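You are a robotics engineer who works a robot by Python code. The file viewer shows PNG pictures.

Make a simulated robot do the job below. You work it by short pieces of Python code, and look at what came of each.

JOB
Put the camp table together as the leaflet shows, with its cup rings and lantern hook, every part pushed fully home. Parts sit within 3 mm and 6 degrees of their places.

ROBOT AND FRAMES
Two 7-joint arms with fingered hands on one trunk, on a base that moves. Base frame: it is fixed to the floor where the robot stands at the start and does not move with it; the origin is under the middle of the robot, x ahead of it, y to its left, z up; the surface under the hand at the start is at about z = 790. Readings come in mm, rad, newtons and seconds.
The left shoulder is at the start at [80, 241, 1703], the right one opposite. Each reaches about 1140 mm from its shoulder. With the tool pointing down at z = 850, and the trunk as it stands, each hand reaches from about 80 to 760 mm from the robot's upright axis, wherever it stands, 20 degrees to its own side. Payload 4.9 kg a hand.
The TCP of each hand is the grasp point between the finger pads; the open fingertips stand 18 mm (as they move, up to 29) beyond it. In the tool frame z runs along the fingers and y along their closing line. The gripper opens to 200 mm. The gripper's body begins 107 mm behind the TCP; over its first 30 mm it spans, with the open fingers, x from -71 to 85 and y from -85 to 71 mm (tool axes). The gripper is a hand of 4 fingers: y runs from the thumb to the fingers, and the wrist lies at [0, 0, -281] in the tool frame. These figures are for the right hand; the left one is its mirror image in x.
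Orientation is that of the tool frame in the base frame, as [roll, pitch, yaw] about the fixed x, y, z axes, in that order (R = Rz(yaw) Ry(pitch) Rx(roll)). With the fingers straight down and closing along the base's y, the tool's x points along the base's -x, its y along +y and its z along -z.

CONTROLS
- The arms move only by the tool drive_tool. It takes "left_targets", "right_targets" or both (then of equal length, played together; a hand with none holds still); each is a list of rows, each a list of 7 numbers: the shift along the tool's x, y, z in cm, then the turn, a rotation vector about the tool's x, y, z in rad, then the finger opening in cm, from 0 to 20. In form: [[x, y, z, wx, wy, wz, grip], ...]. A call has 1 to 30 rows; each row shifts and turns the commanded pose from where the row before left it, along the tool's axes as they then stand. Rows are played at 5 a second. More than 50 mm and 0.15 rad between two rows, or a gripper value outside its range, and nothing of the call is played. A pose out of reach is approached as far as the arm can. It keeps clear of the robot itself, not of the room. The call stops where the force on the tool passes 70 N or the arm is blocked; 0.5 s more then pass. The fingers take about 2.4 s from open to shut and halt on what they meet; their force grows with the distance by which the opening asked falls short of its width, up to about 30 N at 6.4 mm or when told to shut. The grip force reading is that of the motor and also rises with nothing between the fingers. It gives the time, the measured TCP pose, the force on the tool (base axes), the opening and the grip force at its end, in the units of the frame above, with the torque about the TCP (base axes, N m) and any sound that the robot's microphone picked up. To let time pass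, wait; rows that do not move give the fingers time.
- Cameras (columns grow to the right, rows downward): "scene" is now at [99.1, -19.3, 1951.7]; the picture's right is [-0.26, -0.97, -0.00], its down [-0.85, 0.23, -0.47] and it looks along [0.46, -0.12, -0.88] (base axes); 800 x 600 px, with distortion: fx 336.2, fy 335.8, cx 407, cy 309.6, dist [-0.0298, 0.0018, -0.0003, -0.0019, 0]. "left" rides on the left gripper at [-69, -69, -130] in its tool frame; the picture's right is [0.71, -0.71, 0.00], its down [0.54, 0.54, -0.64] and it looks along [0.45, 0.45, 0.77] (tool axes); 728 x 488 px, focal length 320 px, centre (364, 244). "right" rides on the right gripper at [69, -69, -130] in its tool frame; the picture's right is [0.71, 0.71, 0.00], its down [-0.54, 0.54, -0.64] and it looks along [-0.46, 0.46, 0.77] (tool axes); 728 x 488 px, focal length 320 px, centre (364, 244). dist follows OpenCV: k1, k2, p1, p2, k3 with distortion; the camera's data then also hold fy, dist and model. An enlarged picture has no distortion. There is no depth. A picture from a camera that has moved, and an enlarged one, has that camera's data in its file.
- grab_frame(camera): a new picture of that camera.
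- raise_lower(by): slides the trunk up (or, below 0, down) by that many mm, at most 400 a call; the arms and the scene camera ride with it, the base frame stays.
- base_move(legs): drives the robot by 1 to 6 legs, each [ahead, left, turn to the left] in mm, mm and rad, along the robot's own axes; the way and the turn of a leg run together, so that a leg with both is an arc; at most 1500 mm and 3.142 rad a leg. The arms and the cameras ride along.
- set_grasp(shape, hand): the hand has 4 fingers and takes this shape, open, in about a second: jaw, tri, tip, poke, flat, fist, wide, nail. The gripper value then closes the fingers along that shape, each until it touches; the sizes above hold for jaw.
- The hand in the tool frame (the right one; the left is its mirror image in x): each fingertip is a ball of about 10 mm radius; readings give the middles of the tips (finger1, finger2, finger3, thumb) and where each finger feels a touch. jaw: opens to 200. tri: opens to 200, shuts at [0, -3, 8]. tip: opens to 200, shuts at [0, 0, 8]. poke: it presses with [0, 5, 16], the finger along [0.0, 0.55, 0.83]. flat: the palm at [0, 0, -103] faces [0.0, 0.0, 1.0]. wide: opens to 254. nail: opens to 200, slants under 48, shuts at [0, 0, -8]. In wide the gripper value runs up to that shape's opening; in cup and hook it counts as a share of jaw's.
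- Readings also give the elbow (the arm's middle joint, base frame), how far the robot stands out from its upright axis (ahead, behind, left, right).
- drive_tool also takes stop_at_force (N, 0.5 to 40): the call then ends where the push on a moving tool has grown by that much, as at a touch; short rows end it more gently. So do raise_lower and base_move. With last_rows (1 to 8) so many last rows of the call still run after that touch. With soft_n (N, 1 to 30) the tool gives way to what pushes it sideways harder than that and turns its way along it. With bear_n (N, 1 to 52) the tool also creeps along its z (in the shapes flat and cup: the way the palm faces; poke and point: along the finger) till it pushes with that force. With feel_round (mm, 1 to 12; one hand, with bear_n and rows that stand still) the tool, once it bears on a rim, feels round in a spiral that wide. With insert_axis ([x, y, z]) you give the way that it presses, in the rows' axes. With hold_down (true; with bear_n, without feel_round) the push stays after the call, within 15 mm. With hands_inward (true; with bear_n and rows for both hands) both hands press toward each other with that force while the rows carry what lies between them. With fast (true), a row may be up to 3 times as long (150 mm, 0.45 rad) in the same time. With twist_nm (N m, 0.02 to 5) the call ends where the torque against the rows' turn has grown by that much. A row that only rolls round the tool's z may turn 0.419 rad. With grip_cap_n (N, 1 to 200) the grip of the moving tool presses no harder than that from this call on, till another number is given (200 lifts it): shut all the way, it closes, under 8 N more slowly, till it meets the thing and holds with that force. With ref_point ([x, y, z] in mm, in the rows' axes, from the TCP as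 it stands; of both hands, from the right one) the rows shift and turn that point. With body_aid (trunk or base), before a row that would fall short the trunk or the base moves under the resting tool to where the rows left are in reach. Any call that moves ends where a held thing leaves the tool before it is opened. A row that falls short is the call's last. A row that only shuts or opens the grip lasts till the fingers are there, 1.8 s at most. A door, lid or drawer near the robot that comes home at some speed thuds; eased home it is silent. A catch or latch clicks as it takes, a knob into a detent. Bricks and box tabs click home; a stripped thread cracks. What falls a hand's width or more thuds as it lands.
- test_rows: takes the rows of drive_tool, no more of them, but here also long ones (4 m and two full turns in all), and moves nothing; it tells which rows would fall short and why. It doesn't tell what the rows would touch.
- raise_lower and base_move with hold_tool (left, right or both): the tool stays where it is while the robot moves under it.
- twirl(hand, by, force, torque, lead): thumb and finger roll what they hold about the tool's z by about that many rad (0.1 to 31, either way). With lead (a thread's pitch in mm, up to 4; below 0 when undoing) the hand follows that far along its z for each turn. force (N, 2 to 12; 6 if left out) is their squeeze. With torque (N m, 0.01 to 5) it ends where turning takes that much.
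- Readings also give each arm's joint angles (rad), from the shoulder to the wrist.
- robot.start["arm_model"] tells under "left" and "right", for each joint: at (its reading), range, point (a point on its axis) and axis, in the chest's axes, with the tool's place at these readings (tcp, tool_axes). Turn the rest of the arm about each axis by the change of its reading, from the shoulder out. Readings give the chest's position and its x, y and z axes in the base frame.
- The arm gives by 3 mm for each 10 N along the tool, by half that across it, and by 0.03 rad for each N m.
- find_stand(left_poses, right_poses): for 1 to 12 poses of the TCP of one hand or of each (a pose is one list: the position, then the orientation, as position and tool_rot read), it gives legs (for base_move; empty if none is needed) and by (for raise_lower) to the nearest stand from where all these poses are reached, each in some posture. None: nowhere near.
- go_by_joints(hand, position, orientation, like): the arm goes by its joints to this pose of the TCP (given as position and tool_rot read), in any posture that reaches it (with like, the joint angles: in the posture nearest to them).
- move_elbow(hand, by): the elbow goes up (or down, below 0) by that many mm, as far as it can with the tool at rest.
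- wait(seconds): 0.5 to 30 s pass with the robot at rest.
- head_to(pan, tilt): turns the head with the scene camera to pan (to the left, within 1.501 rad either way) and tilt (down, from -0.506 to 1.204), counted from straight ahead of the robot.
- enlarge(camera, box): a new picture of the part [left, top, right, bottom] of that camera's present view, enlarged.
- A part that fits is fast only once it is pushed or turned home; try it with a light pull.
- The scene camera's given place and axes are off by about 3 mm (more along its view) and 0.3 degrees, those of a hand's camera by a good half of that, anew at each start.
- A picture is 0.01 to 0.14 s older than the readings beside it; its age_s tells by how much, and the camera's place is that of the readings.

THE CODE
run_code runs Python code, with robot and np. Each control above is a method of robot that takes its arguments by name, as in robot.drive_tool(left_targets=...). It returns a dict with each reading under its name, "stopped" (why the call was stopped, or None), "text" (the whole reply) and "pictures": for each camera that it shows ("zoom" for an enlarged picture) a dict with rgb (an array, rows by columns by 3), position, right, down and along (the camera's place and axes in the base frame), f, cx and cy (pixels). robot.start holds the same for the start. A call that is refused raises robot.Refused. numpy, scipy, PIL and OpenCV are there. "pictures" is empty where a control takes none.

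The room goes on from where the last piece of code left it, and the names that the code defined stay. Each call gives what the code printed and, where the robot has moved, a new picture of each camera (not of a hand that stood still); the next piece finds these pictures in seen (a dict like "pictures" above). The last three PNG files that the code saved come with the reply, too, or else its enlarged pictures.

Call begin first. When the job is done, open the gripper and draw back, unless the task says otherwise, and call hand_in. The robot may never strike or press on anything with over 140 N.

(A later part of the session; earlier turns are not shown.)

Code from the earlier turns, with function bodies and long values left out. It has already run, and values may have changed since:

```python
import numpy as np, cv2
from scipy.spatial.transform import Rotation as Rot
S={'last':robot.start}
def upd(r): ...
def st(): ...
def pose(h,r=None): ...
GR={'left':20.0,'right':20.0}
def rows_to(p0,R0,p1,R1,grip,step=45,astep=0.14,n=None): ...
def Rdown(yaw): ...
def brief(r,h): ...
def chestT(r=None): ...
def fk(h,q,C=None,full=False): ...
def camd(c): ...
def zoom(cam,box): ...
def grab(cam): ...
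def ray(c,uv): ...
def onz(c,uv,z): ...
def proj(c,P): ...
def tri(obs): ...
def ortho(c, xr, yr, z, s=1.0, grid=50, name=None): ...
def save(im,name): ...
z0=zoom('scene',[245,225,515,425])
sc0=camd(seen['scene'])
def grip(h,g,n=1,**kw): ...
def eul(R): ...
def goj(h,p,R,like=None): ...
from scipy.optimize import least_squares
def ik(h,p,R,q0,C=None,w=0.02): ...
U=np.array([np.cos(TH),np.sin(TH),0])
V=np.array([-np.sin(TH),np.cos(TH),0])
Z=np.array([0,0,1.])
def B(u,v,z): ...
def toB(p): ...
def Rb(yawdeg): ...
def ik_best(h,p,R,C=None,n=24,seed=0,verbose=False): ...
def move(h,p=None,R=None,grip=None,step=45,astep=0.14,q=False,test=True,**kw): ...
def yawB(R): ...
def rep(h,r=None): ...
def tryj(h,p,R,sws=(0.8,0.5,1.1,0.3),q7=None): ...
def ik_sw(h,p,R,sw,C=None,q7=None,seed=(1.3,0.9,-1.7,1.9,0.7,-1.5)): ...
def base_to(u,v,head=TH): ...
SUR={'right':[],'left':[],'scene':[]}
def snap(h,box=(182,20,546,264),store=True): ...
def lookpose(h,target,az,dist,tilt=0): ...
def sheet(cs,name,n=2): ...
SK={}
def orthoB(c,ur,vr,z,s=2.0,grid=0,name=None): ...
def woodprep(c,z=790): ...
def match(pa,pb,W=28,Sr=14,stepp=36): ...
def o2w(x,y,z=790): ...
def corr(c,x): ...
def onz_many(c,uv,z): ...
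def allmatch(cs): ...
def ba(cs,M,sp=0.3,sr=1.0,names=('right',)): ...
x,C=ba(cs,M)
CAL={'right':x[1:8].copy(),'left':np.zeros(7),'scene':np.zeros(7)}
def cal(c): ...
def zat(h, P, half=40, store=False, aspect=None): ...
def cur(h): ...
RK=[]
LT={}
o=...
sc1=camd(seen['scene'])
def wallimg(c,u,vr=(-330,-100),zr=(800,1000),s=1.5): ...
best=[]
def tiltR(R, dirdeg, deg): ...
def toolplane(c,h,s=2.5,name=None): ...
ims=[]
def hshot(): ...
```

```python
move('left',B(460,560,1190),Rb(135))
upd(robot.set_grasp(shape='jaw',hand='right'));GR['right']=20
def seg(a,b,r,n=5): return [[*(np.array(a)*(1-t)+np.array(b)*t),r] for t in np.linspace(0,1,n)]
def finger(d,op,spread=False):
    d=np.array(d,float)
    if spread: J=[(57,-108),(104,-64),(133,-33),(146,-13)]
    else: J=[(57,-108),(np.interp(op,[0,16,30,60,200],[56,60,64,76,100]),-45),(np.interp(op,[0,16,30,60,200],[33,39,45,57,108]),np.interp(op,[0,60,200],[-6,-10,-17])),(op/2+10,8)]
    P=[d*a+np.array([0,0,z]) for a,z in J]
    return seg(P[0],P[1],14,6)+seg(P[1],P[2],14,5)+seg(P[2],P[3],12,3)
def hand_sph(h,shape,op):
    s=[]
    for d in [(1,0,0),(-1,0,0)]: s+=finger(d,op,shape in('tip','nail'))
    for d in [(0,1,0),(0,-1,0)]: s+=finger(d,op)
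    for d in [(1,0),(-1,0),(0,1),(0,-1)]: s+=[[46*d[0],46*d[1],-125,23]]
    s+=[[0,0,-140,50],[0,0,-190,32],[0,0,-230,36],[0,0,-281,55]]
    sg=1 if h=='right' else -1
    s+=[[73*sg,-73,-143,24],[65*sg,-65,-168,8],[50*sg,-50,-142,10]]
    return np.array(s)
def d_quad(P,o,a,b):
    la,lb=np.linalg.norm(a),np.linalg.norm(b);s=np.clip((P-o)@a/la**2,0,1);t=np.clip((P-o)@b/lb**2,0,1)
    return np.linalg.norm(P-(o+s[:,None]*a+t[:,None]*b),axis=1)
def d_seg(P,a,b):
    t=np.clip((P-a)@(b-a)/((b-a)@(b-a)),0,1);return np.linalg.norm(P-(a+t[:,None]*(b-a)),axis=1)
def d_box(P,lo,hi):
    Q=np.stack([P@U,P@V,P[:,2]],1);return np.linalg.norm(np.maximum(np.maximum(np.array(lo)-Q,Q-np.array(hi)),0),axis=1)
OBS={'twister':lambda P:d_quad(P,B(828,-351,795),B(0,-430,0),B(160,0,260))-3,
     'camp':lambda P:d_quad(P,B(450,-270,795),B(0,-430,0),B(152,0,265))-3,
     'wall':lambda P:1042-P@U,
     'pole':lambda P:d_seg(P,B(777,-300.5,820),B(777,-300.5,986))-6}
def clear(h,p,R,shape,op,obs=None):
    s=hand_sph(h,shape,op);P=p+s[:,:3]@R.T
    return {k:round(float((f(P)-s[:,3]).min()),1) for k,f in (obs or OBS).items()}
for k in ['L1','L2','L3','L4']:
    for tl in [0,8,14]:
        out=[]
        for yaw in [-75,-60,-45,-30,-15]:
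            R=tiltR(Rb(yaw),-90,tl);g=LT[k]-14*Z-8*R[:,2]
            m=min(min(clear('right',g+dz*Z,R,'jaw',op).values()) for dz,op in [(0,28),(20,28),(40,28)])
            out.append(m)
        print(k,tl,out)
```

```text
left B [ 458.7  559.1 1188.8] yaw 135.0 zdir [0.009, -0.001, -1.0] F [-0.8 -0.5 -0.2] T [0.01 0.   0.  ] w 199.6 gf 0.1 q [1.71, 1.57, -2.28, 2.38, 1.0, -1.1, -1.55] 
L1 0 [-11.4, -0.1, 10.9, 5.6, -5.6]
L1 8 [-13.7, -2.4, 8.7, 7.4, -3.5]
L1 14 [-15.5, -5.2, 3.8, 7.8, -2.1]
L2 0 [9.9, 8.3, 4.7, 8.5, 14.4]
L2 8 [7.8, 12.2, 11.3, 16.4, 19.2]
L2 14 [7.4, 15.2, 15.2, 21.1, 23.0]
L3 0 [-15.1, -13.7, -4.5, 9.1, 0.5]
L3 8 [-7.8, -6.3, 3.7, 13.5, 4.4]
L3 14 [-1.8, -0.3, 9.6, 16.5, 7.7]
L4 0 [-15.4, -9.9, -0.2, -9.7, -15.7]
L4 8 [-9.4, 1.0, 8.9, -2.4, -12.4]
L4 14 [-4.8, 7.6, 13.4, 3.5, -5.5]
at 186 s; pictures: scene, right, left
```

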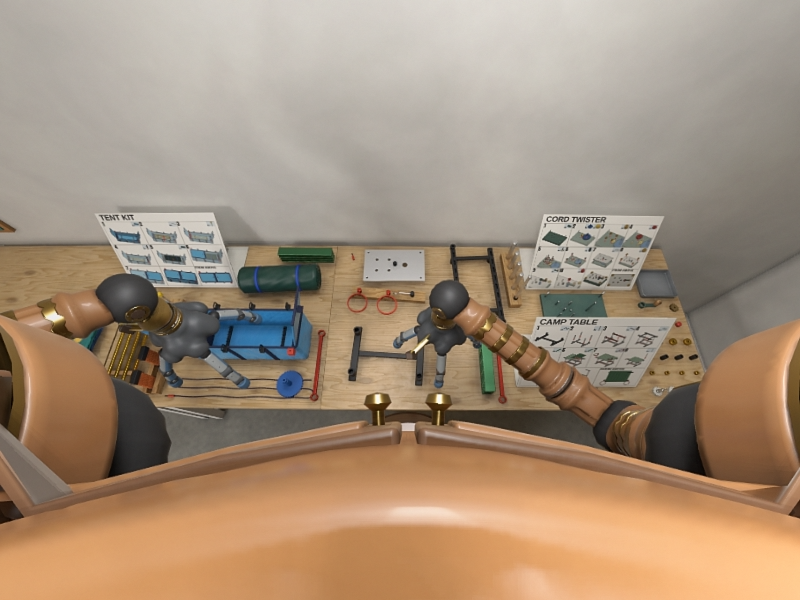

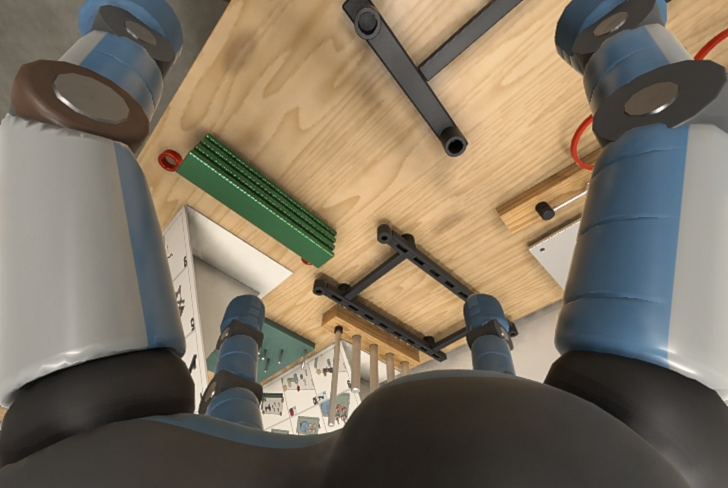

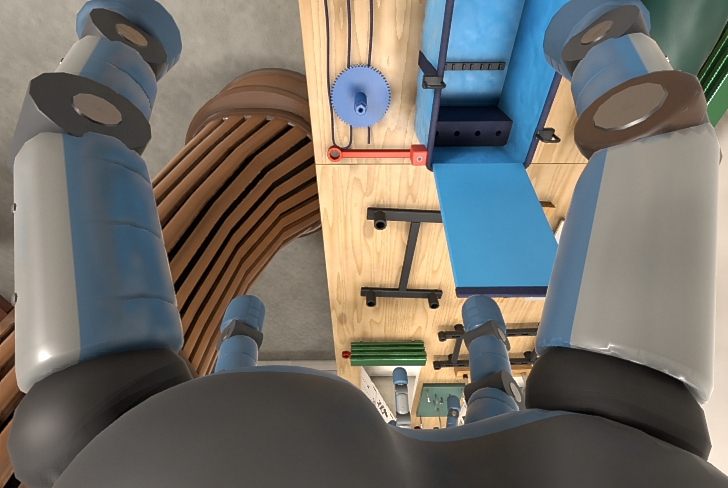

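```python
move('right',B(640,-140,1100),Rb(-45),grip=2.8)
cl=cur('left')
za=zoom('scene',[225,235,345,325]); za['cam']='scene'
zb=zoom('scene',[225,300,345,410]); zb['cam']='scene'
print(proj(z0,B(700,470,1000)))
sheet([za,zb],'sv.png')
save(z0['rgb'],'z0.png')
```

```text
right B [ 638.4 -140.  1100.6] yaw -45.0 zdir [0.001, -0.0, -1.0] F [ 0.1 -0.2  0.3] T [-0.    0.01  0.03] w 92.6 gf 0.0 q [1.3, 0.81, -1.93, 2.02, 0.75, -1.64, 0.05] 
[[ 72.54 185.68]]
at 189 s; pictures: scene, right, sv.png, z0.png
```

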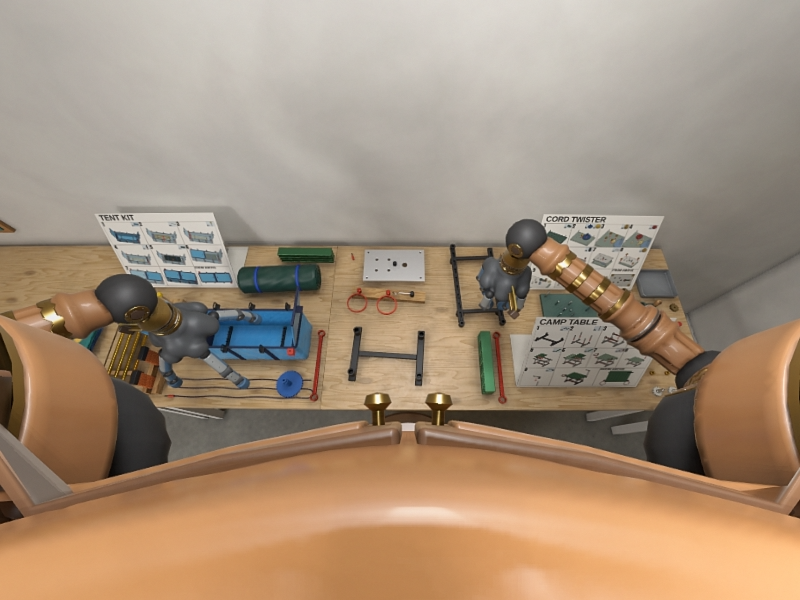

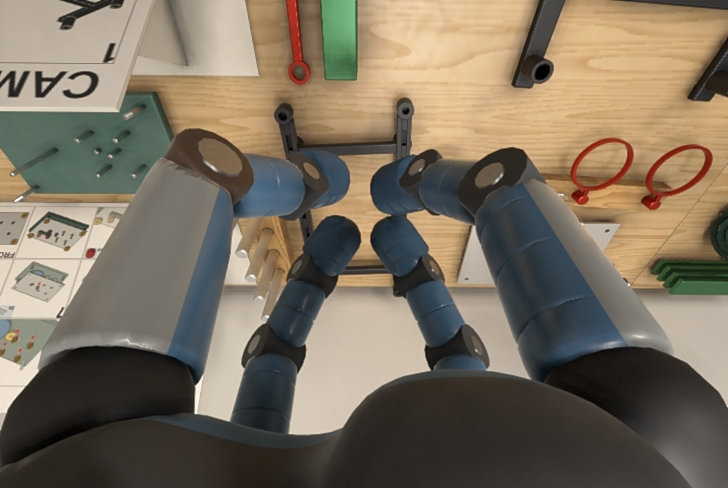

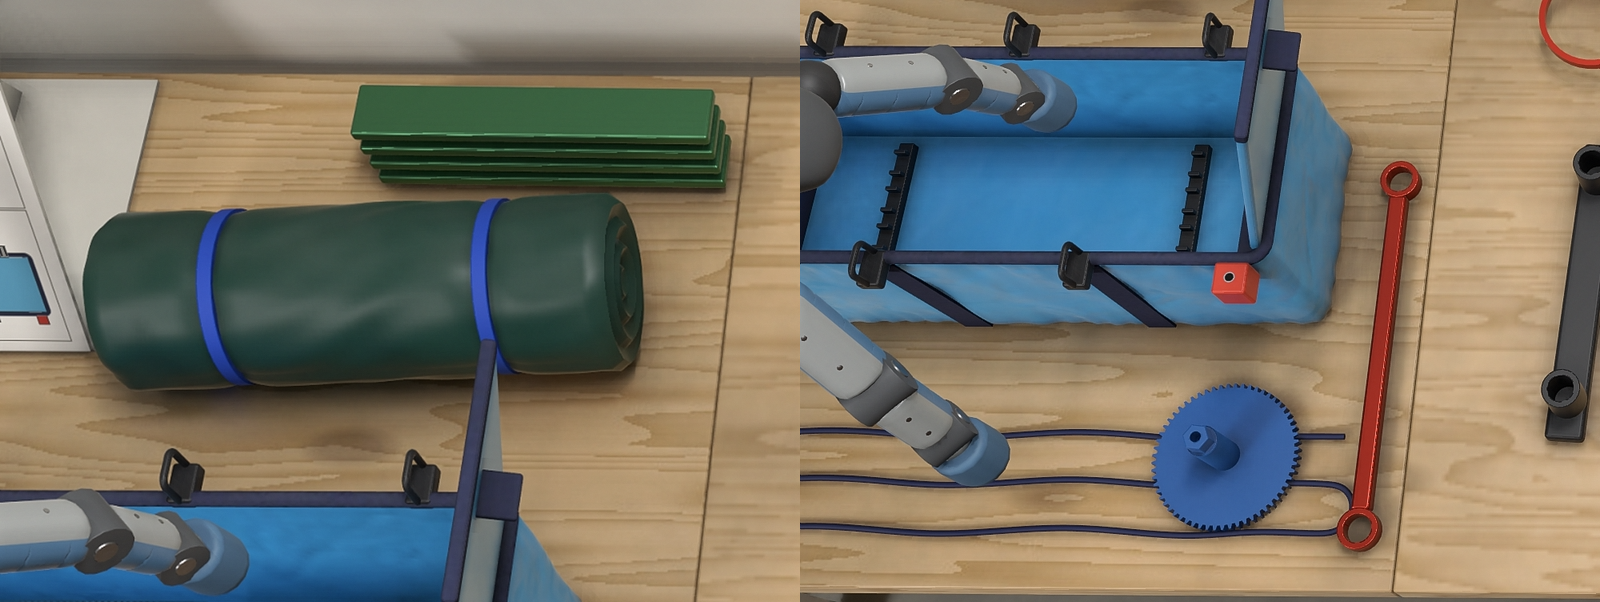

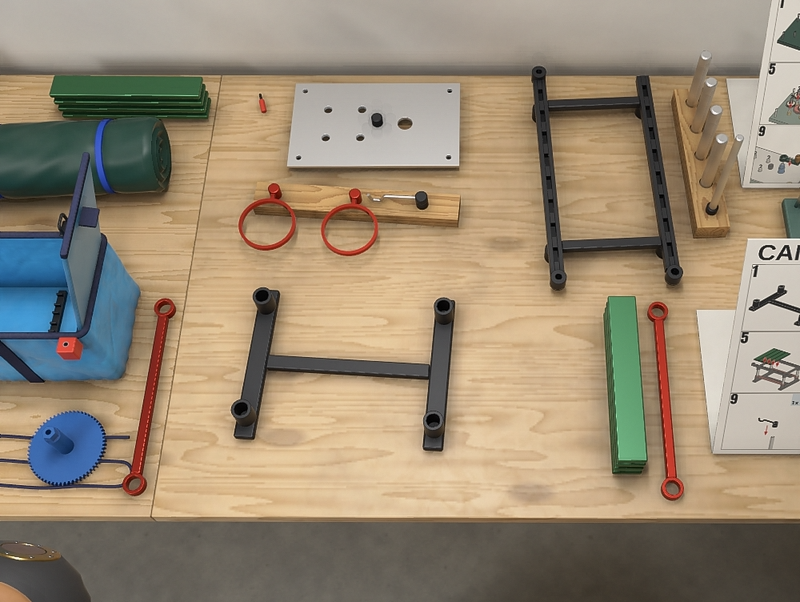

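```python
for k,o in {'flap far top':[(z0,(86,154)),(za,(488,341))],'flap near top':[(z0,(64,257)),(zb,(1241-800,139)),(cl,(457,293))],'red block':[(z0,(66,343)),(zb,(1229-800,277)),(cl,(419,156))],
 'gear top':[(z0,(50,434)),(zb,(1196-800,436)),(cl,(360,108))],'rim near right':[(z0,(84,334)),(zb,(1262-800,254)),(cl,(431,166))],'slat TR':[(z0,(203,77)),(za,(714,90))],'slat TL':[(z0,(54,76)),(za,(360,86))],'slat nearR':[(z0,(201,94)),(za,(708,136))],
 'brace far':[(z0,(164,308)),(zb,(1401-800,179))],'brace near':[(z0,(134,484)),(zb,(1359-800,527)),(cl,(334,156))]}.items():
    P,e=tri(o);print(k,toB(P),e)
for uv in [(1330-800,318),(1352-800,145)]: print('box foot',toB(onz(zb,uv,792)))
```

```text
flap far top [ 675.13  414.53 1100.73] [0.07, 0.07]
flap near top [ 553.53  412.14 1103.98] [1.02, 0.54, 1.39]
red block [537.05 473.88 922.97] [2.02, 0.33, 1.81]
gear top [460.1  509.06 838.74] [1.03, 1.73, 2.05]
rim near right [553.1  458.03 917.78] [0.5, 0.6, 1.09]
slat TR [981.48 398.81 841.13] [0.37, 0.37]
slat TL [979.77 607.09 845.84] [0.02, 0.02]
slat nearR [947.72 397.26 844.95] [1.69, 1.69]
brace far [645.03 415.94 791.57] [0.58, 0.58]
brace near [413.58 416.   795.17] [0.33, 1.49, 1.39]
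box foot [548.95 451.27 792.  ]
box foot [669.54 451.23 792.  ]
at 189 s; pictures: none, as the robot has not moved
```

```python
OBS['flap']=lambda P:d_quad(P,B(548,458,918),B(132,0,0),B(0,-47,188))-5
OBS['tentbox']=lambda P:d_box(P,[535,451,790],[690,900,928])
OBS['gear']=lambda P:np.minimum(d_seg(P,B(460,509,790),B(460,509,836))-10,d_box(P,[412,461,790],[508,557,802]))
OBS['roll']=lambda P:d_seg(P,B(875,480,832),B(875,700,832))-46
OBS['tentleaf']=lambda P:d_quad(P,B(825,745,795),B(0,430,0),B(155,0,268))-3
def path_clear(h,p0,R0,p1,R1,op0,op1,skip=(),n=None):
    shape=S['last'][h+'_shape'];rv=Rot.from_matrix(R0.T@R1).as_rotvec()
    n=n or int(max(np.linalg.norm(p1-p0)/10,np.linalg.norm(rv)/0.06,2));best={}
    for t in np.linspace(0,1,n+1):
        R=R0@Rot.from_rotvec(rv*t).as_matrix()
        for op in {op0,op1}:
            for k,v in clear(h,p0+(p1-p0)*t,R,shape,op).items():
                if k not in skip: best[k]=min(best.get(k,1e9),v)
    return best
_move=move
def move(h,p=None,R=None,grip=None,minc=12,skip=(),**kw):
    p0,R0=pose(h);p1=p0 if p is None else np.array(p,float);R1=R0 if R is None else R
    cl_=path_clear(h,p0,R0,p1,R1,S['last'][h+'_gripper_width'],10*(GR[h] if grip is None else grip),skip)
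    bad={k:v for k,v in cl_.items() if v<minc}
    if bad: raise RuntimeError('too close: '+str(bad))
    return _move(h,p,R,grip,**kw)
st()
move('left',B(400,420,1190),Rb(135))
move('left',B(400,250,1150),Rb(135))
for tg,az,dist,tilt in [(B(560,130,800),-90,380,0),(B(570,150,800),-45,340,10),(B(600,150,800),0,380,0),(B(600,170,800),45,330,-10),(B(590,170,800),90,380,0),(B(590,180,800),135,400,0)]:
    p,R=lookpose('left',tg,az,dist,tilt)
    try: move('left',p,R); snap('left')
    except RuntimeError as e: print(e)
sheet(SUR['left'][:4],'sv.png')
```

```text
Traceback (most recent call last):
  File "code34", line 24, in <module>
    move('left',B(400,420,1190),Rb(135))
    ~~~~^^^^^^^^^^^^^^^^^^^^^^^^^^^^^^^^
  File "code34", line 22, in move
    return _move(h,p,R,grip,**kw)
  File "code16", line 12, in move
    raise RuntimeError('not in reach: '+t)
RuntimeError: not in reach: left hand would fall short: row 4 (row 4: joint 4 at its end (1 is at the shoulder); short by 39.0 mm and 0.0 rad; the last pose is in reach with the trunk moved by 50.0 mm; with body_aid the robot looks for a place from which the rows are in reach)
left fingertips at the last pose, as now bent (base frame): [[441.0, 398.0, 1184.0], [400.0, 248.0, 1184.0], [550.0, 207.0, 1183.0], [590.0, 357.0, 1183.0]]
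at 189 s; pictures: scene, right
```

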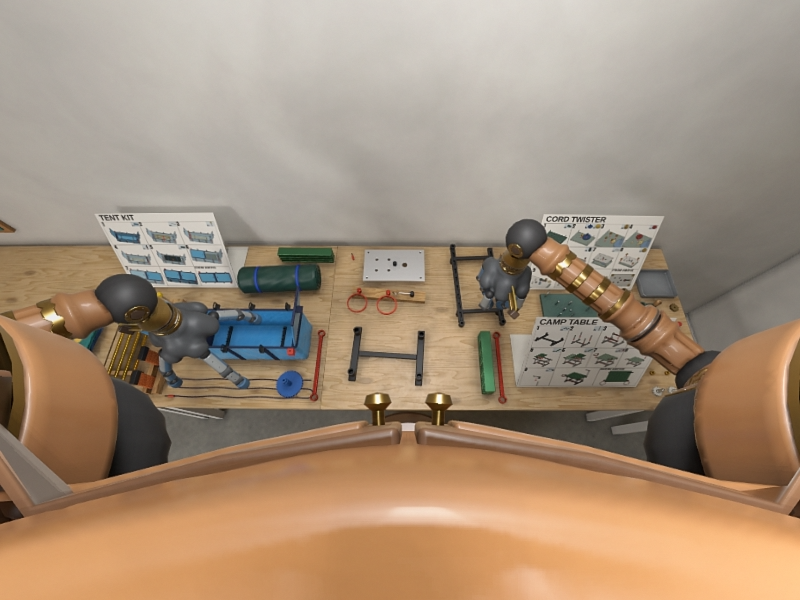

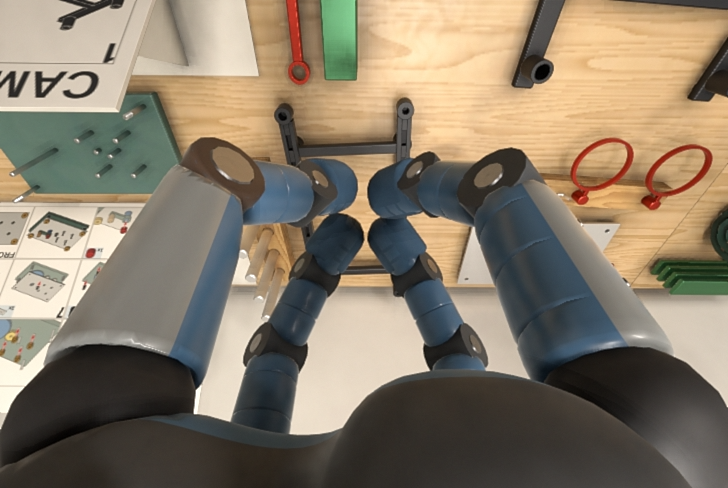

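```python
rep('right')
move('left',B(520,420,1175),Rb(135))
move('left',B(520,240,1150),Rb(135))
for tg,az,dist,tilt in [(B(560,130,800),-90,380,0),(B(570,150,800),-45,340,10),(B(600,150,800),0,380,0),(B(600,170,800),45,330,-10),(B(590,170,800),90,380,0),(B(590,180,800),135,400,0)]:
    p,R=lookpose('left',tg,az,dist,tilt)
    try: move('left',p,R); snap('left')
    except RuntimeError as e: print(e)
sheet(SUR['left'][:4],'sv.png')
```

```text
right B [ 638.8 -140.1 1100.3] yaw -45.0 zdir [-0.0, 0.001, -1.0] F [-0.6  0.2 -0.6] T [-0.02 -0.03 -0.01] w 28.1 gf 0.1 q [1.3, 0.81, -1.93, 2.02, 0.75, -1.64, 0.05] 
left B [ 520.1  419.8 1176.9] yaw 135.0 zdir [-0.001, -0.001, -1.0] F [-0.2  0.1  0.1] T [ 0.02  0.01 -0.01] w 199.6 gf 0.0 q [1.39, 1.37, -2.21, 2.38, 0.95, -1.31, -1.22] 
left B [ 520.1  240.1 1149.4] yaw 135.0 zdir [-0.002, 0.001, -1.0] F [0.  0.  0.1] T [0.01 0.02 0.  ] w 199.6 gf 0.0 q [1.0, 1.08, -2.15, 2.33, 0.83, -1.55, -0.88] 
left B [ 558.3  191.8 1014.4] yaw 135.0 zdir [-0.002, 0.001, -1.0] F [-0.5 -0.6 -0.2] T [0.   0.   0.01] w 199.6 gf 0.0 q [0.86, 0.92, -2.19, 1.96, 0.72, -1.36, -0.96] 
left B [560.6 160.5 982.7] yaw 179.3 zdir [-0.123, 0.126, -0.984] F [-0.2 -0.6 -0.5] T [-0.01 -0.04  0.  ] w 199.6 gf 0.1 q [0.79, 0.64, -1.96, 1.73, 0.65, -1.64, -0.38] 
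left B [ 537.2  149.6 1014.6] yaw -134.7 zdir [0.003, -0.003, -1.0] F [-0.1  1.  -0.7] T [-0.04  0.06  0.02] w 199.6 gf 0.0 q [1.16, 0.51, -2.14, 1.95, 0.42, -1.65, 0.3] 
left B [549.7 119.4 959.9] yaw -90.4 zdir [0.125, 0.124, -0.984] F [-0.3  0.5  0.1] T [ 0.02 -0.03  0.03] w 199.6 gf 0.1 q [1.27, 0.27, -2.22, 1.77, 0.04, -1.63, 0.97] 
left B [ 590.5  109.4 1013.6] yaw -45.0 zdir [-0.008, 0.002, -1.0] F [ 0.7 -0.   0.2] T [-0.02  0.    0.01] w 199.6 gf 0.1 q [1.41, 0.07, -2.02, 1.8, 0.06, -1.77, 1.4] 
left B [ 640.2  129.4 1033. ] yaw 0.0 zdir [0.004, -0.004, -1.0] F [-0.7  0.4  0.5] T [ 0.03 -0.01 -0.01] w 199.6 gf 0.1 q [1.51, -0.13, -1.87, 1.77, -0.12, -1.79, 1.9]
at 204 s; pictures: scene, left, sv.png
```

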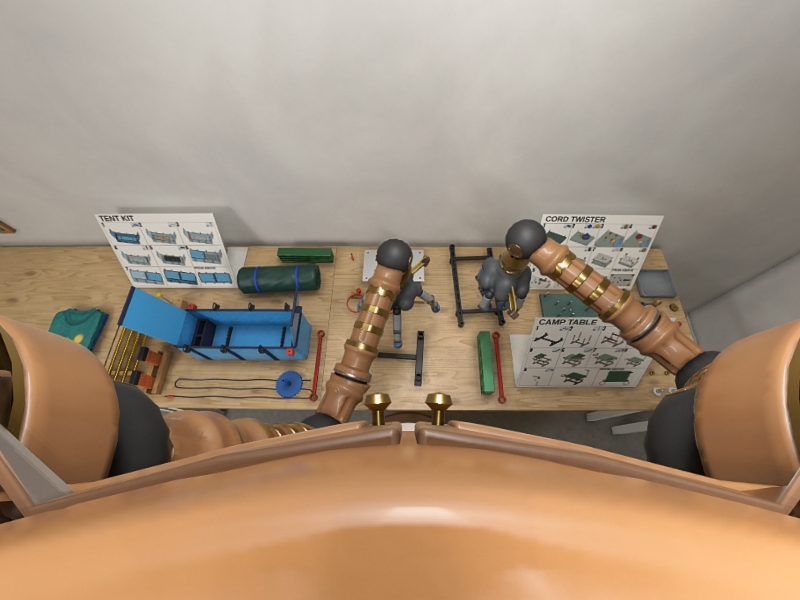

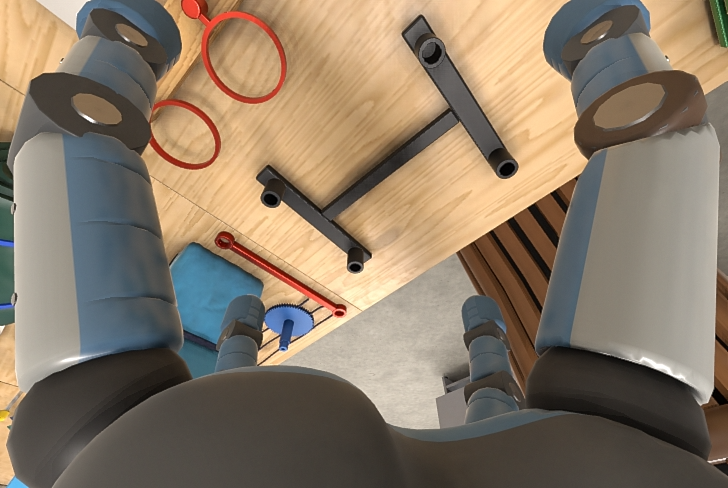

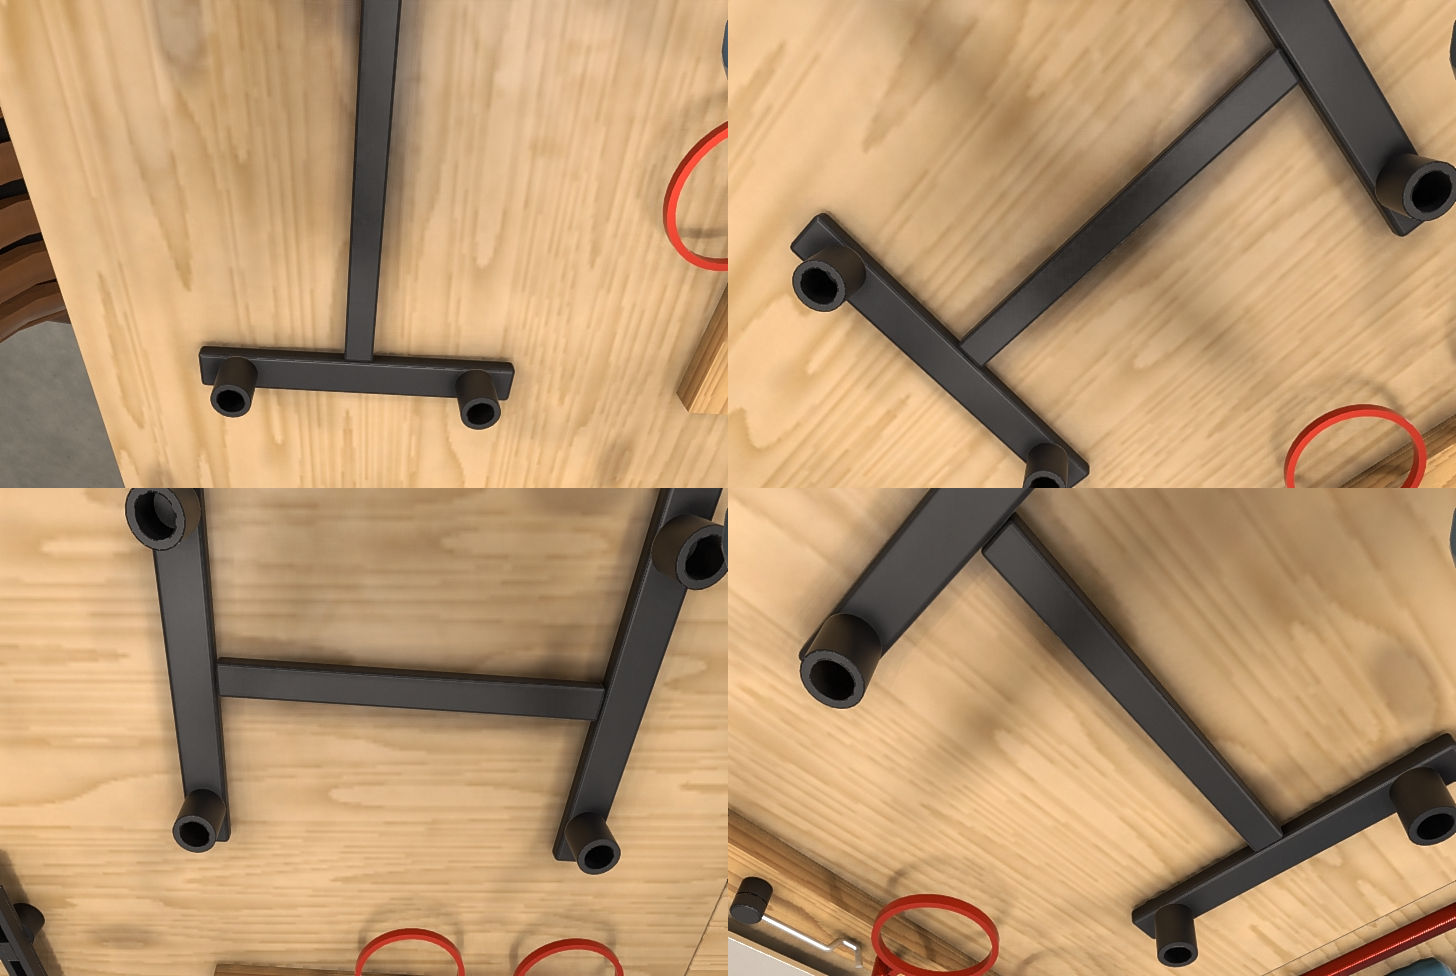

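```python
# left to a watching place, clear of the base
move('left',B(560,200,1050),Rb(-100)); move('left',B(430,330,1050),Rb(170))
zs=zoom('scene',[330,290,500,410]);zs['cam']='scene';SUR['scene']=[zs]
cs=SUR['right'][:11]+SUR['left']+SUR['scene'];M=allmatch(cs);print(len(M),sum(len(m[2]) for m in M),[len(m[2]) for m in M if m[1]==len(cs)-1])
x,C=ba(cs,M,sp=0.5,sr=1.2,names=('right','left','scene'))
```

```text
left B [ 558.5  200.4 1049.5] yaw -100.3 zdir [0.003, 0.001, -1.0] F [-0.5  0.5  0.2] T [-0.01 -0.    0.  ] w 199.6 gf 0.0 q [1.32, 0.5, -2.12, 2.03, 0.42, -1.74, 0.75] 
left B [ 430.7  328.6 1050.9] yaw 170.5 zdir [0.0, 0.003, -1.0] F [-0.8  0.9 -0.2] T [-0.02 -0.03 -0.05] w 199.6 gf 0.1 q [1.21, 1.16, -2.56, 2.3, 0.56, -1.26, -0.25] 
120 6862 [124, 66, 86, 48, 71, 141, 133, 117, 102, 49, 27, 113, 79, 129, 68, 78, 70]
z 791.4112471477371 +- 1.021308900652532 med err 0.1008003330644319 n 6862
right [-1.07  2.14  3.68 -1.41  1.31 -5.11  1.07] +- [0.18 0.61 0.73 0.39 0.74 0.82 0.27]
left [ 1.23  1.98  0.4  -0.2   0.07 -0.22  1.49] +- [0.25 0.65 0.73 0.5  0.79 0.88 0.28]
scene [ 1.95 -2.72  0.5  -1.04 -2.66  0.03 -2.74] +- [0.7  0.72 1.46 1.19 1.24 1.41 1.15]
[[-0.26  0.25 -0.07 -0.4  -0.02 -0.33]
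 [ 0.65 -0.44 -0.48  0.49 -0.54 -0.87]
 [-0.27 -1.24 -0.39 -0.32  0.18 -0.96]
 [-0.07  0.81 -0.79 -2.65  0.91  0.63]
 [-0.89  0.29  0.53  0.18  0.71 -0.96]
 [ 0.3   0.77  0.6  -0.05 -0.11 -0.57]
 [ 1.05  0.07  0.25  0.04 -0.14  0.93]
 [ 0.97  0.74  0.64  1.38 -0.96 -0.13]
 [-1.4   0.58 -0.3  -0.86 -0.6   1.6 ]
 [-0.37 -0.93  0.41  1.07 -1.16  0.04]
 [ 0.23 -0.77 -0.16  1.    1.85  0.16]
 [ 0.63  0.72 -0.53  0.17  0.53  0.3 ]
 [ 0.3   0.56 -0.33 -0.07  0.07  0.47]
 [-0.25 -0.18  0.81  0.73 -0.73  0.27]
 [-0.95  0.66 -1.   -0.48 -0.27  0.08]
 [-0.23 -0.82  0.59  0.21  0.81  0.17]
 [ 0.56 -0.83  0.49 -0.58 -0.41 -1.31]
 [ 0.12 -0.17  0.03 -0.09 -0.24  0.  ]]
at 210 s; pictures: scene, left, 202_zoom.png
```

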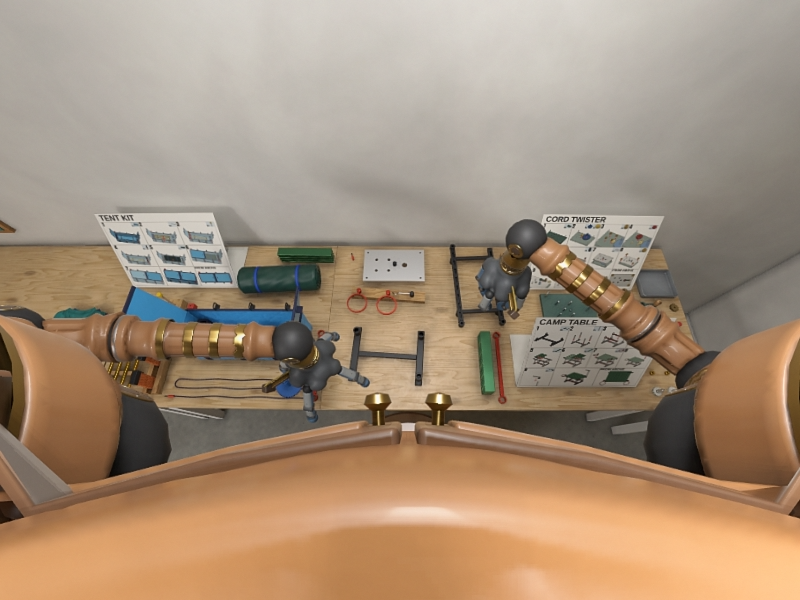

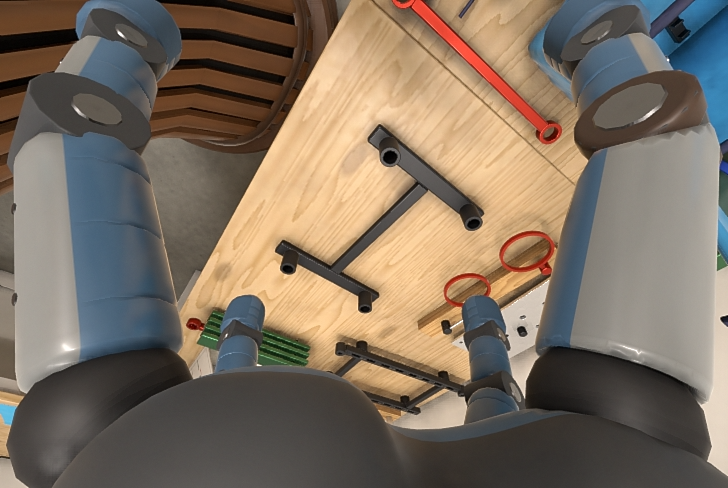

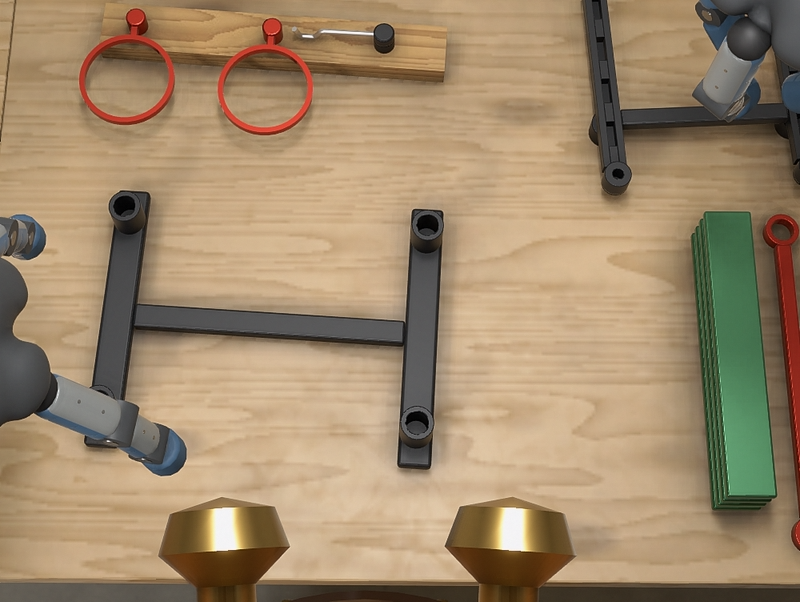

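```python
CAL={'right':x[1:8].copy(),'left':x[8:15].copy(),'scene':x[15:22].copy()};ZT=790+x[0];REF=C
def samp(im,uv):
    return cv2.remap(im,uv[:,0].astype(np.float32).reshape(1,-1),uv[:,1].astype(np.float32).reshape(1,-1),cv2.INTER_LINEAR,borderValue=float('nan'))[0]
def gray(c,mode='g'):
    k='_'+mode
    if k not in c:
        im=c['rgb'].astype(np.float32)
        g=im.mean(2) if mode=='g' else (im[...,0]-im[...,1]*1.3 if mode=='r' else im[...,1]-im[...,0])
        c[k]=cv2.GaussianBlur(g,(0,0),0.8)
    return c[k]
def fit_circle(cs,P,r,sign=1,win=2.5,fixz=False,fixr=False,mode='g',ax=Z,its=3,thr=2.0,show=None):
    P=np.array(P,float);e1=np.cross(ax,V);e1/=np.linalg.norm(e1);e2=np.cross(ax,e1)
    A=np.linspace(0,2*np.pi,48,endpoint=False);D=np.cos(A)[:,None]*e1+np.sin(A)[:,None]*e2
    for it in range(its):
        ts=np.linspace(-win,win,41);ob=[]
        for c in cs:
            if (P-c['p'])@c['R'][:,2]<20: continue
            pts=(P+D[:,None,:]*(r+ts)[None,:,None]).reshape(-1,3);uv=proj(c,pts)
            g=samp(gray(c,mode),uv).reshape(len(A),-1);dg=np.gradient(g,ts,axis=1)
            dg=np.abs(dg) if sign==0 else sign*dg
            good=~np.isnan(dg).any(1);dg=np.nan_to_num(dg);k=dg.argmax(1);good&=(k>0)&(k<40)&(dg.max(1)>thr)
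            if good.sum()>8: ob.append((c,uv.reshape(len(A),-1,2)[np.arange(len(A)),k][good]))
        def f(y):
            Q=P+y[0]*e1+y[1]*e2+(0 if fixz else y[2])*ax;rr=r+(0 if fixr else y[3]);res=[]
            for c,uv in ob:
                n=np.stack([(uv[:,0]-c['cx'])/c['f'],(uv[:,1]-c['cy'])/c['fy'],np.ones(len(uv))],1)@c['R'].T
                X=c['p']+n*(((Q-c['p'])@ax)/(n@ax))[:,None];res.append(np.linalg.norm(X-Q,axis=1)-rr)
            return np.r_[np.concatenate(res),y*0.02]
        s=least_squares(f,np.zeros(4),loss='cauchy',f_scale=0.2);y=s.x
        P=P+y[0]*e1+y[1]*e2+(0 if fixz else y[2])*ax;r=r+(0 if fixr else y[3]);win=max(1.0,win*0.6)
    return P,r,float(np.median(np.abs(s.fun))),len(ob)
for k in SK:
    P,r_,e,n=fit_circle(REF[:-1],SK[k],8.7);SK[k]=P;print(k,toB(P),round(r_,2),round(e,2),n)
    P,r_,e,n=fit_circle(REF[:-1],SK[k],12.5,sign=0,win=1.5);print('   outer',toB(P),round(r_,2),round(e,2),n)
for a,b in [('FR','FL'),('BR','BL'),('FR','BR'),('FL','BL')]:d=toB(SK[b]-SK[a]);print(a,b,np.linalg.norm(d),np.degrees(np.arctan2(d[1],d[0])))
```

```text
FR [476.94  62.29 830.6 ] 9.82 0.44 10
   outer [478.51  63.48 834.52] 11.93 0.29 11
FL [493.95 292.68 836.22] 8.14 0.15 8
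   outer [493.96 292.86 836.09] 11.88 0.17 9
BR [627.75  52.66 835.68] 9.9 0.38 14
   outer [628.88  54.81 836.39] 11.84 0.21 15
BL [644.26 286.42 829.97] 10.36 0.49 9
   outer [643.14 283.47 836.1 ] 11.92 0.17 9
FR FL 231.08148099245972 85.77711764114328
BR BL 234.41133896728832 85.96072994234234
FR BR 151.20243340960144 -3.654940812026341
FL BL 150.56589675785162 -2.384788911319941
at 210 s; pictures: none, as the robot has not moved
```

```python
SK={'FR':B(479.7,64.1,836.1),'FL':B(493.96,292.8,836.1),'BR':B(628.9,54.8,836.1),'BL':B(643.1,283.5,836.1)}
for k in SK:
    P,r_,e,n=fit_circle(REF[:-1],SK[k],8.15,win=1.2);print(k,toB(P),round(r_,2),round(e,2),n)
    P2,r_,e,n=fit_circle(REF[:-1],SK[k],11.9,sign=0,win=1.2);print('   outer',toB(P2),round(r_,2),round(e,2),n);SK[k]=(P+P2)/2
for a,b in [('FR','FL'),('BR','BL'),('FR','BR'),('FL','BL')]:d=toB(SK[b]-SK[a]);print(a,b,np.linalg.norm(d),np.degrees(np.arctan2(d[1],d[0])))
def circ(P,r,ax=Z,n=60):
    e1=np.cross(ax,V);e1/=np.linalg.norm(e1);e2=np.cross(ax,e1);A=np.linspace(0,2*np.pi,n)
    return P+r*(np.cos(A)[:,None]*e1+np.sin(A)[:,None]*e2)
def draw(c,polys,col=(0,255,0),im=None):
    im=c['rgb'].copy() if im is None else im
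    for pl in polys:
        uv=proj(c,pl)
        if np.abs(uv).max()<1e5: cv2.polylines(im,[np.round(uv*16).astype(np.int32)],False,col,1,cv2.LINE_AA,4)
    return im
sheet([draw(REF[i],[circ(P,r_) for P in SK.values() for r_ in (8.15,11.9)]) for i in (0,13)],'sv.png')
```

```text
FR [479.8   64.09 836.11] 8.25 0.2 10
   outer [479.84  63.99 836.32] 11.88 0.19 11
FL [494.   292.59 836.31] 8.14 0.16 8
   outer [493.98 292.83 836.12] 11.87 0.17 9
BR [628.86  54.87 836.25] 8.22 0.2 14
   outer [628.9   54.81 836.39] 11.85 0.23 15
BL [643.06 283.41 836.23] 8.09 0.15 9
   outer [643.11 283.51 836.08] 11.91 0.17 9
FR FL 229.10908802830423 86.453634059779
BR BL 229.06155357603308 86.44502065460914
FR BR 149.3461704509629 -3.5318496478177304
FL BL 149.38057268874593 -3.5501082196822993
at 210 s; pictures: sv.png
```

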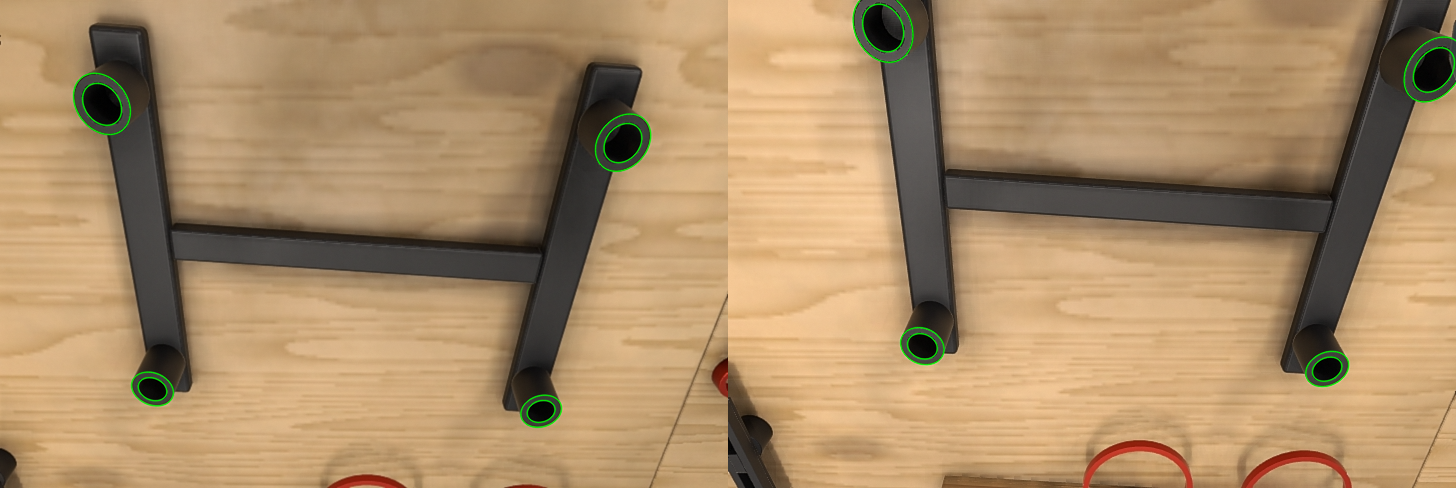

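```python
def above(k,yaw,tl=0,dz=0):
    R=tiltR(Rb(yaw),-90,tl);return LT[k]-14*Z-8*R[:,2]+dz*Z,R
p,R=above('L1',-42,0,110)
move('right',B(760,-230,1090),R,grip=2.8)
move('right',p,R)
p,R=above('L1',-42,0,35)
move('right',p,R,minc=6,stop_at_force=3)
c=zat('right',LT['L1'],70)
p_,R_=pose('right')
save(draw(c,[circ(LT['L1'],7.5),np.array([p_,p_+60*R_[:,2]])]),'a.png')
```

```text
right B [ 759.3 -229.  1089.4] yaw -41.9 zdir [0.001, 0.001, -1.0] F [0.7 0.4 0. ] T [0. 0. 0.] w 28.6 gf 0.1 q [1.14, 0.89, -1.71, 1.67, 0.88, -1.52, -0.24] 
right B [ 821.4 -299.9 1033.5] yaw -41.8 zdir [-0.003, 0.005, -1.0] F [-0.1 -0.9  0.5] T [ 0.05 -0.03 -0.01] w 28.6 gf 0.1 q [1.02, 0.91, -1.63, 1.31, 0.94, -1.36, -0.46] 
right B [ 822.9 -296.3  955.3] yaw -42.4 zdir [0.004, -0.004, -1.0] F [0.5 0.5 0.1] T [-0.01 -0.   -0.02] w 28.6 gf 0.1 q [0.94, 0.85, -1.64, 1.12, 0.91, -1.22, -0.51]
at 217 s; pictures: scene, right, a.png
```

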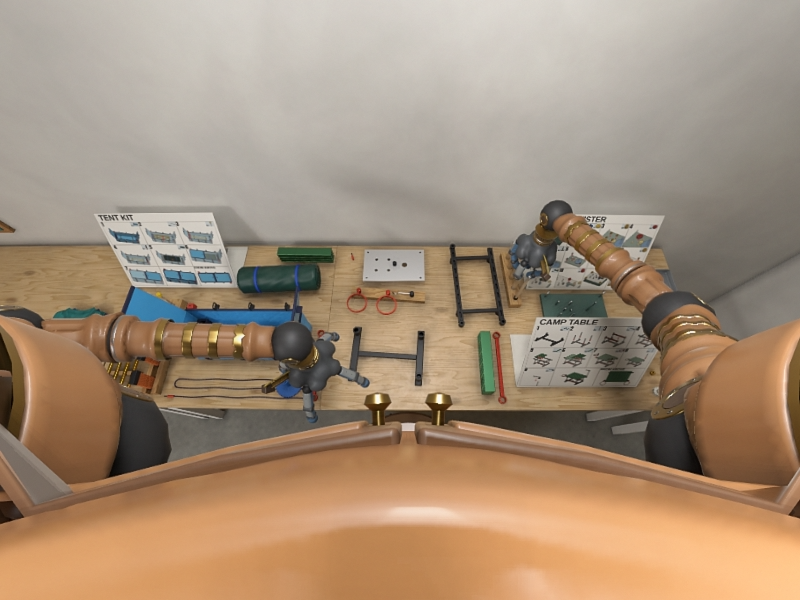

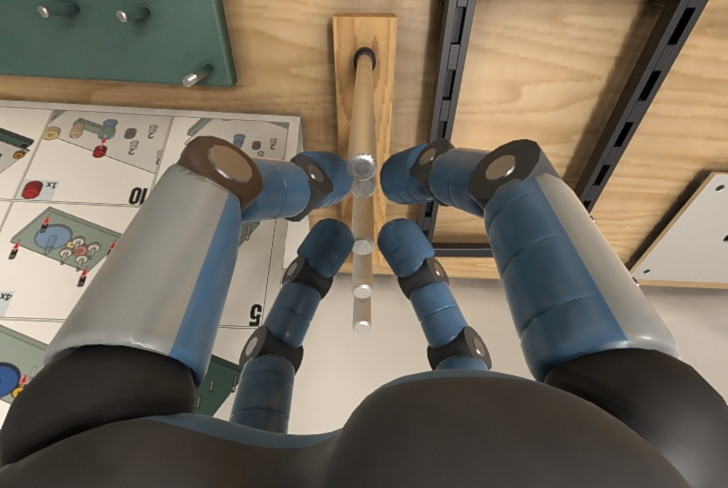

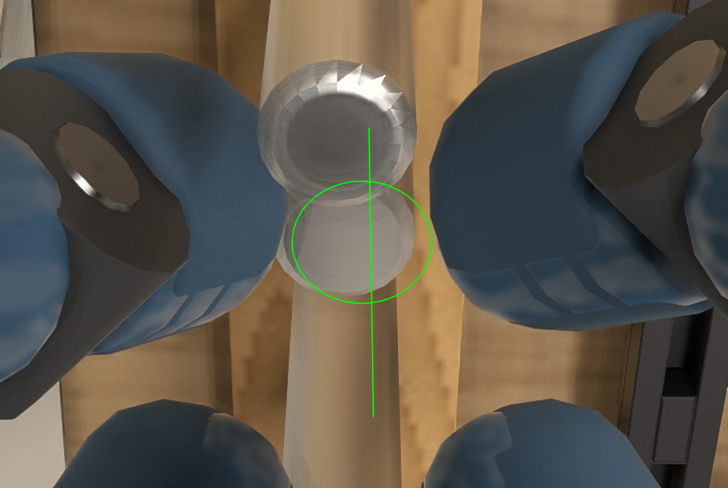

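```python
Pt=onz(c,(347,233),927.5);print(toB(Pt),toB(LT['L1']))
def fine(h,p,R=None,tol=0.4,n=4,q=True,**kw):
    for i in range(n):
        st();p0,R0=pose(h);R1=R0 if R is None else R
        e=np.linalg.norm(p-p0);a=Rot.from_matrix(R0.T@R1).magnitude()
        if not q:print('  fine err',toB(p-p0),round(a,4))
        if e<tol and a<0.004:break
        r=upd(robot.drive_tool(**{h+'_targets':rows_to(p0,R0,p,R1,GR[h],20,0.05)},**kw))
        if r['stopped']:print('STOP',r['stopped']);break
    rep(h)
LT['L1']=Pt
p,R=above('L1',-42,0,35);fine('right',p,R,q=False)
p,R=above('L1',-42,0,0);move('right',p,R,minc=5,stop_at_force=3);fine('right',p,R,q=False)
```

```text
[ 819.36 -299.18  927.5 ] [ 820.83 -297.54  926.98]
  fine err [-3.6  -2.77  1.  ] 0.0091
  fine err [ 1.66 -1.16 -0.1 ] 0.007
  fine err [0.28 0.54 0.3 ] 0.0083
  fine err [ 0.16  0.2  -0.2 ] 0.0079
right B [ 819.5 -299.6  956.8] yaw -41.9 zdir [-0.0, -0.005, -1.0] F [ 0.4  0.6 -0.2] T [ 0.03  0.01 -0.02] w 28.6 gf 0.1 q [0.95, 0.85, -1.64, 1.12, 0.91, -1.23, -0.52] 
right B [ 819.4 -298.4  920.3] yaw -41.9 zdir [-0.003, 0.005, -1.0] F [ 0.  -0.9  0.5] T [-0.02  0.01 -0.03] w 28.6 gf 0.1 q [0.88, 0.82, -1.62, 0.98, 0.93, -1.14, -0.58] 
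  fine err [-0.01 -1.09  1.1 ] 0.0045
  fine err [-0.81  0.35  0.4 ] 0.0046
  fine err [-0.21  0.41 -0.6 ] 0.0061
  fine err [0.95 1.14 0.5 ] 0.0105
right B [ 819.4 -296.7  923. ] yaw -41.8 zdir [0.005, 0.006, -1.0] F [0.3 0.2 0.7] T [-0.03  0.02  0.  ] w 28.6 gf 0.1 q [0.89, 0.82, -1.63, 1.0, 0.93, -1.14, -0.57]
at 226 s; pictures: scene, right
```

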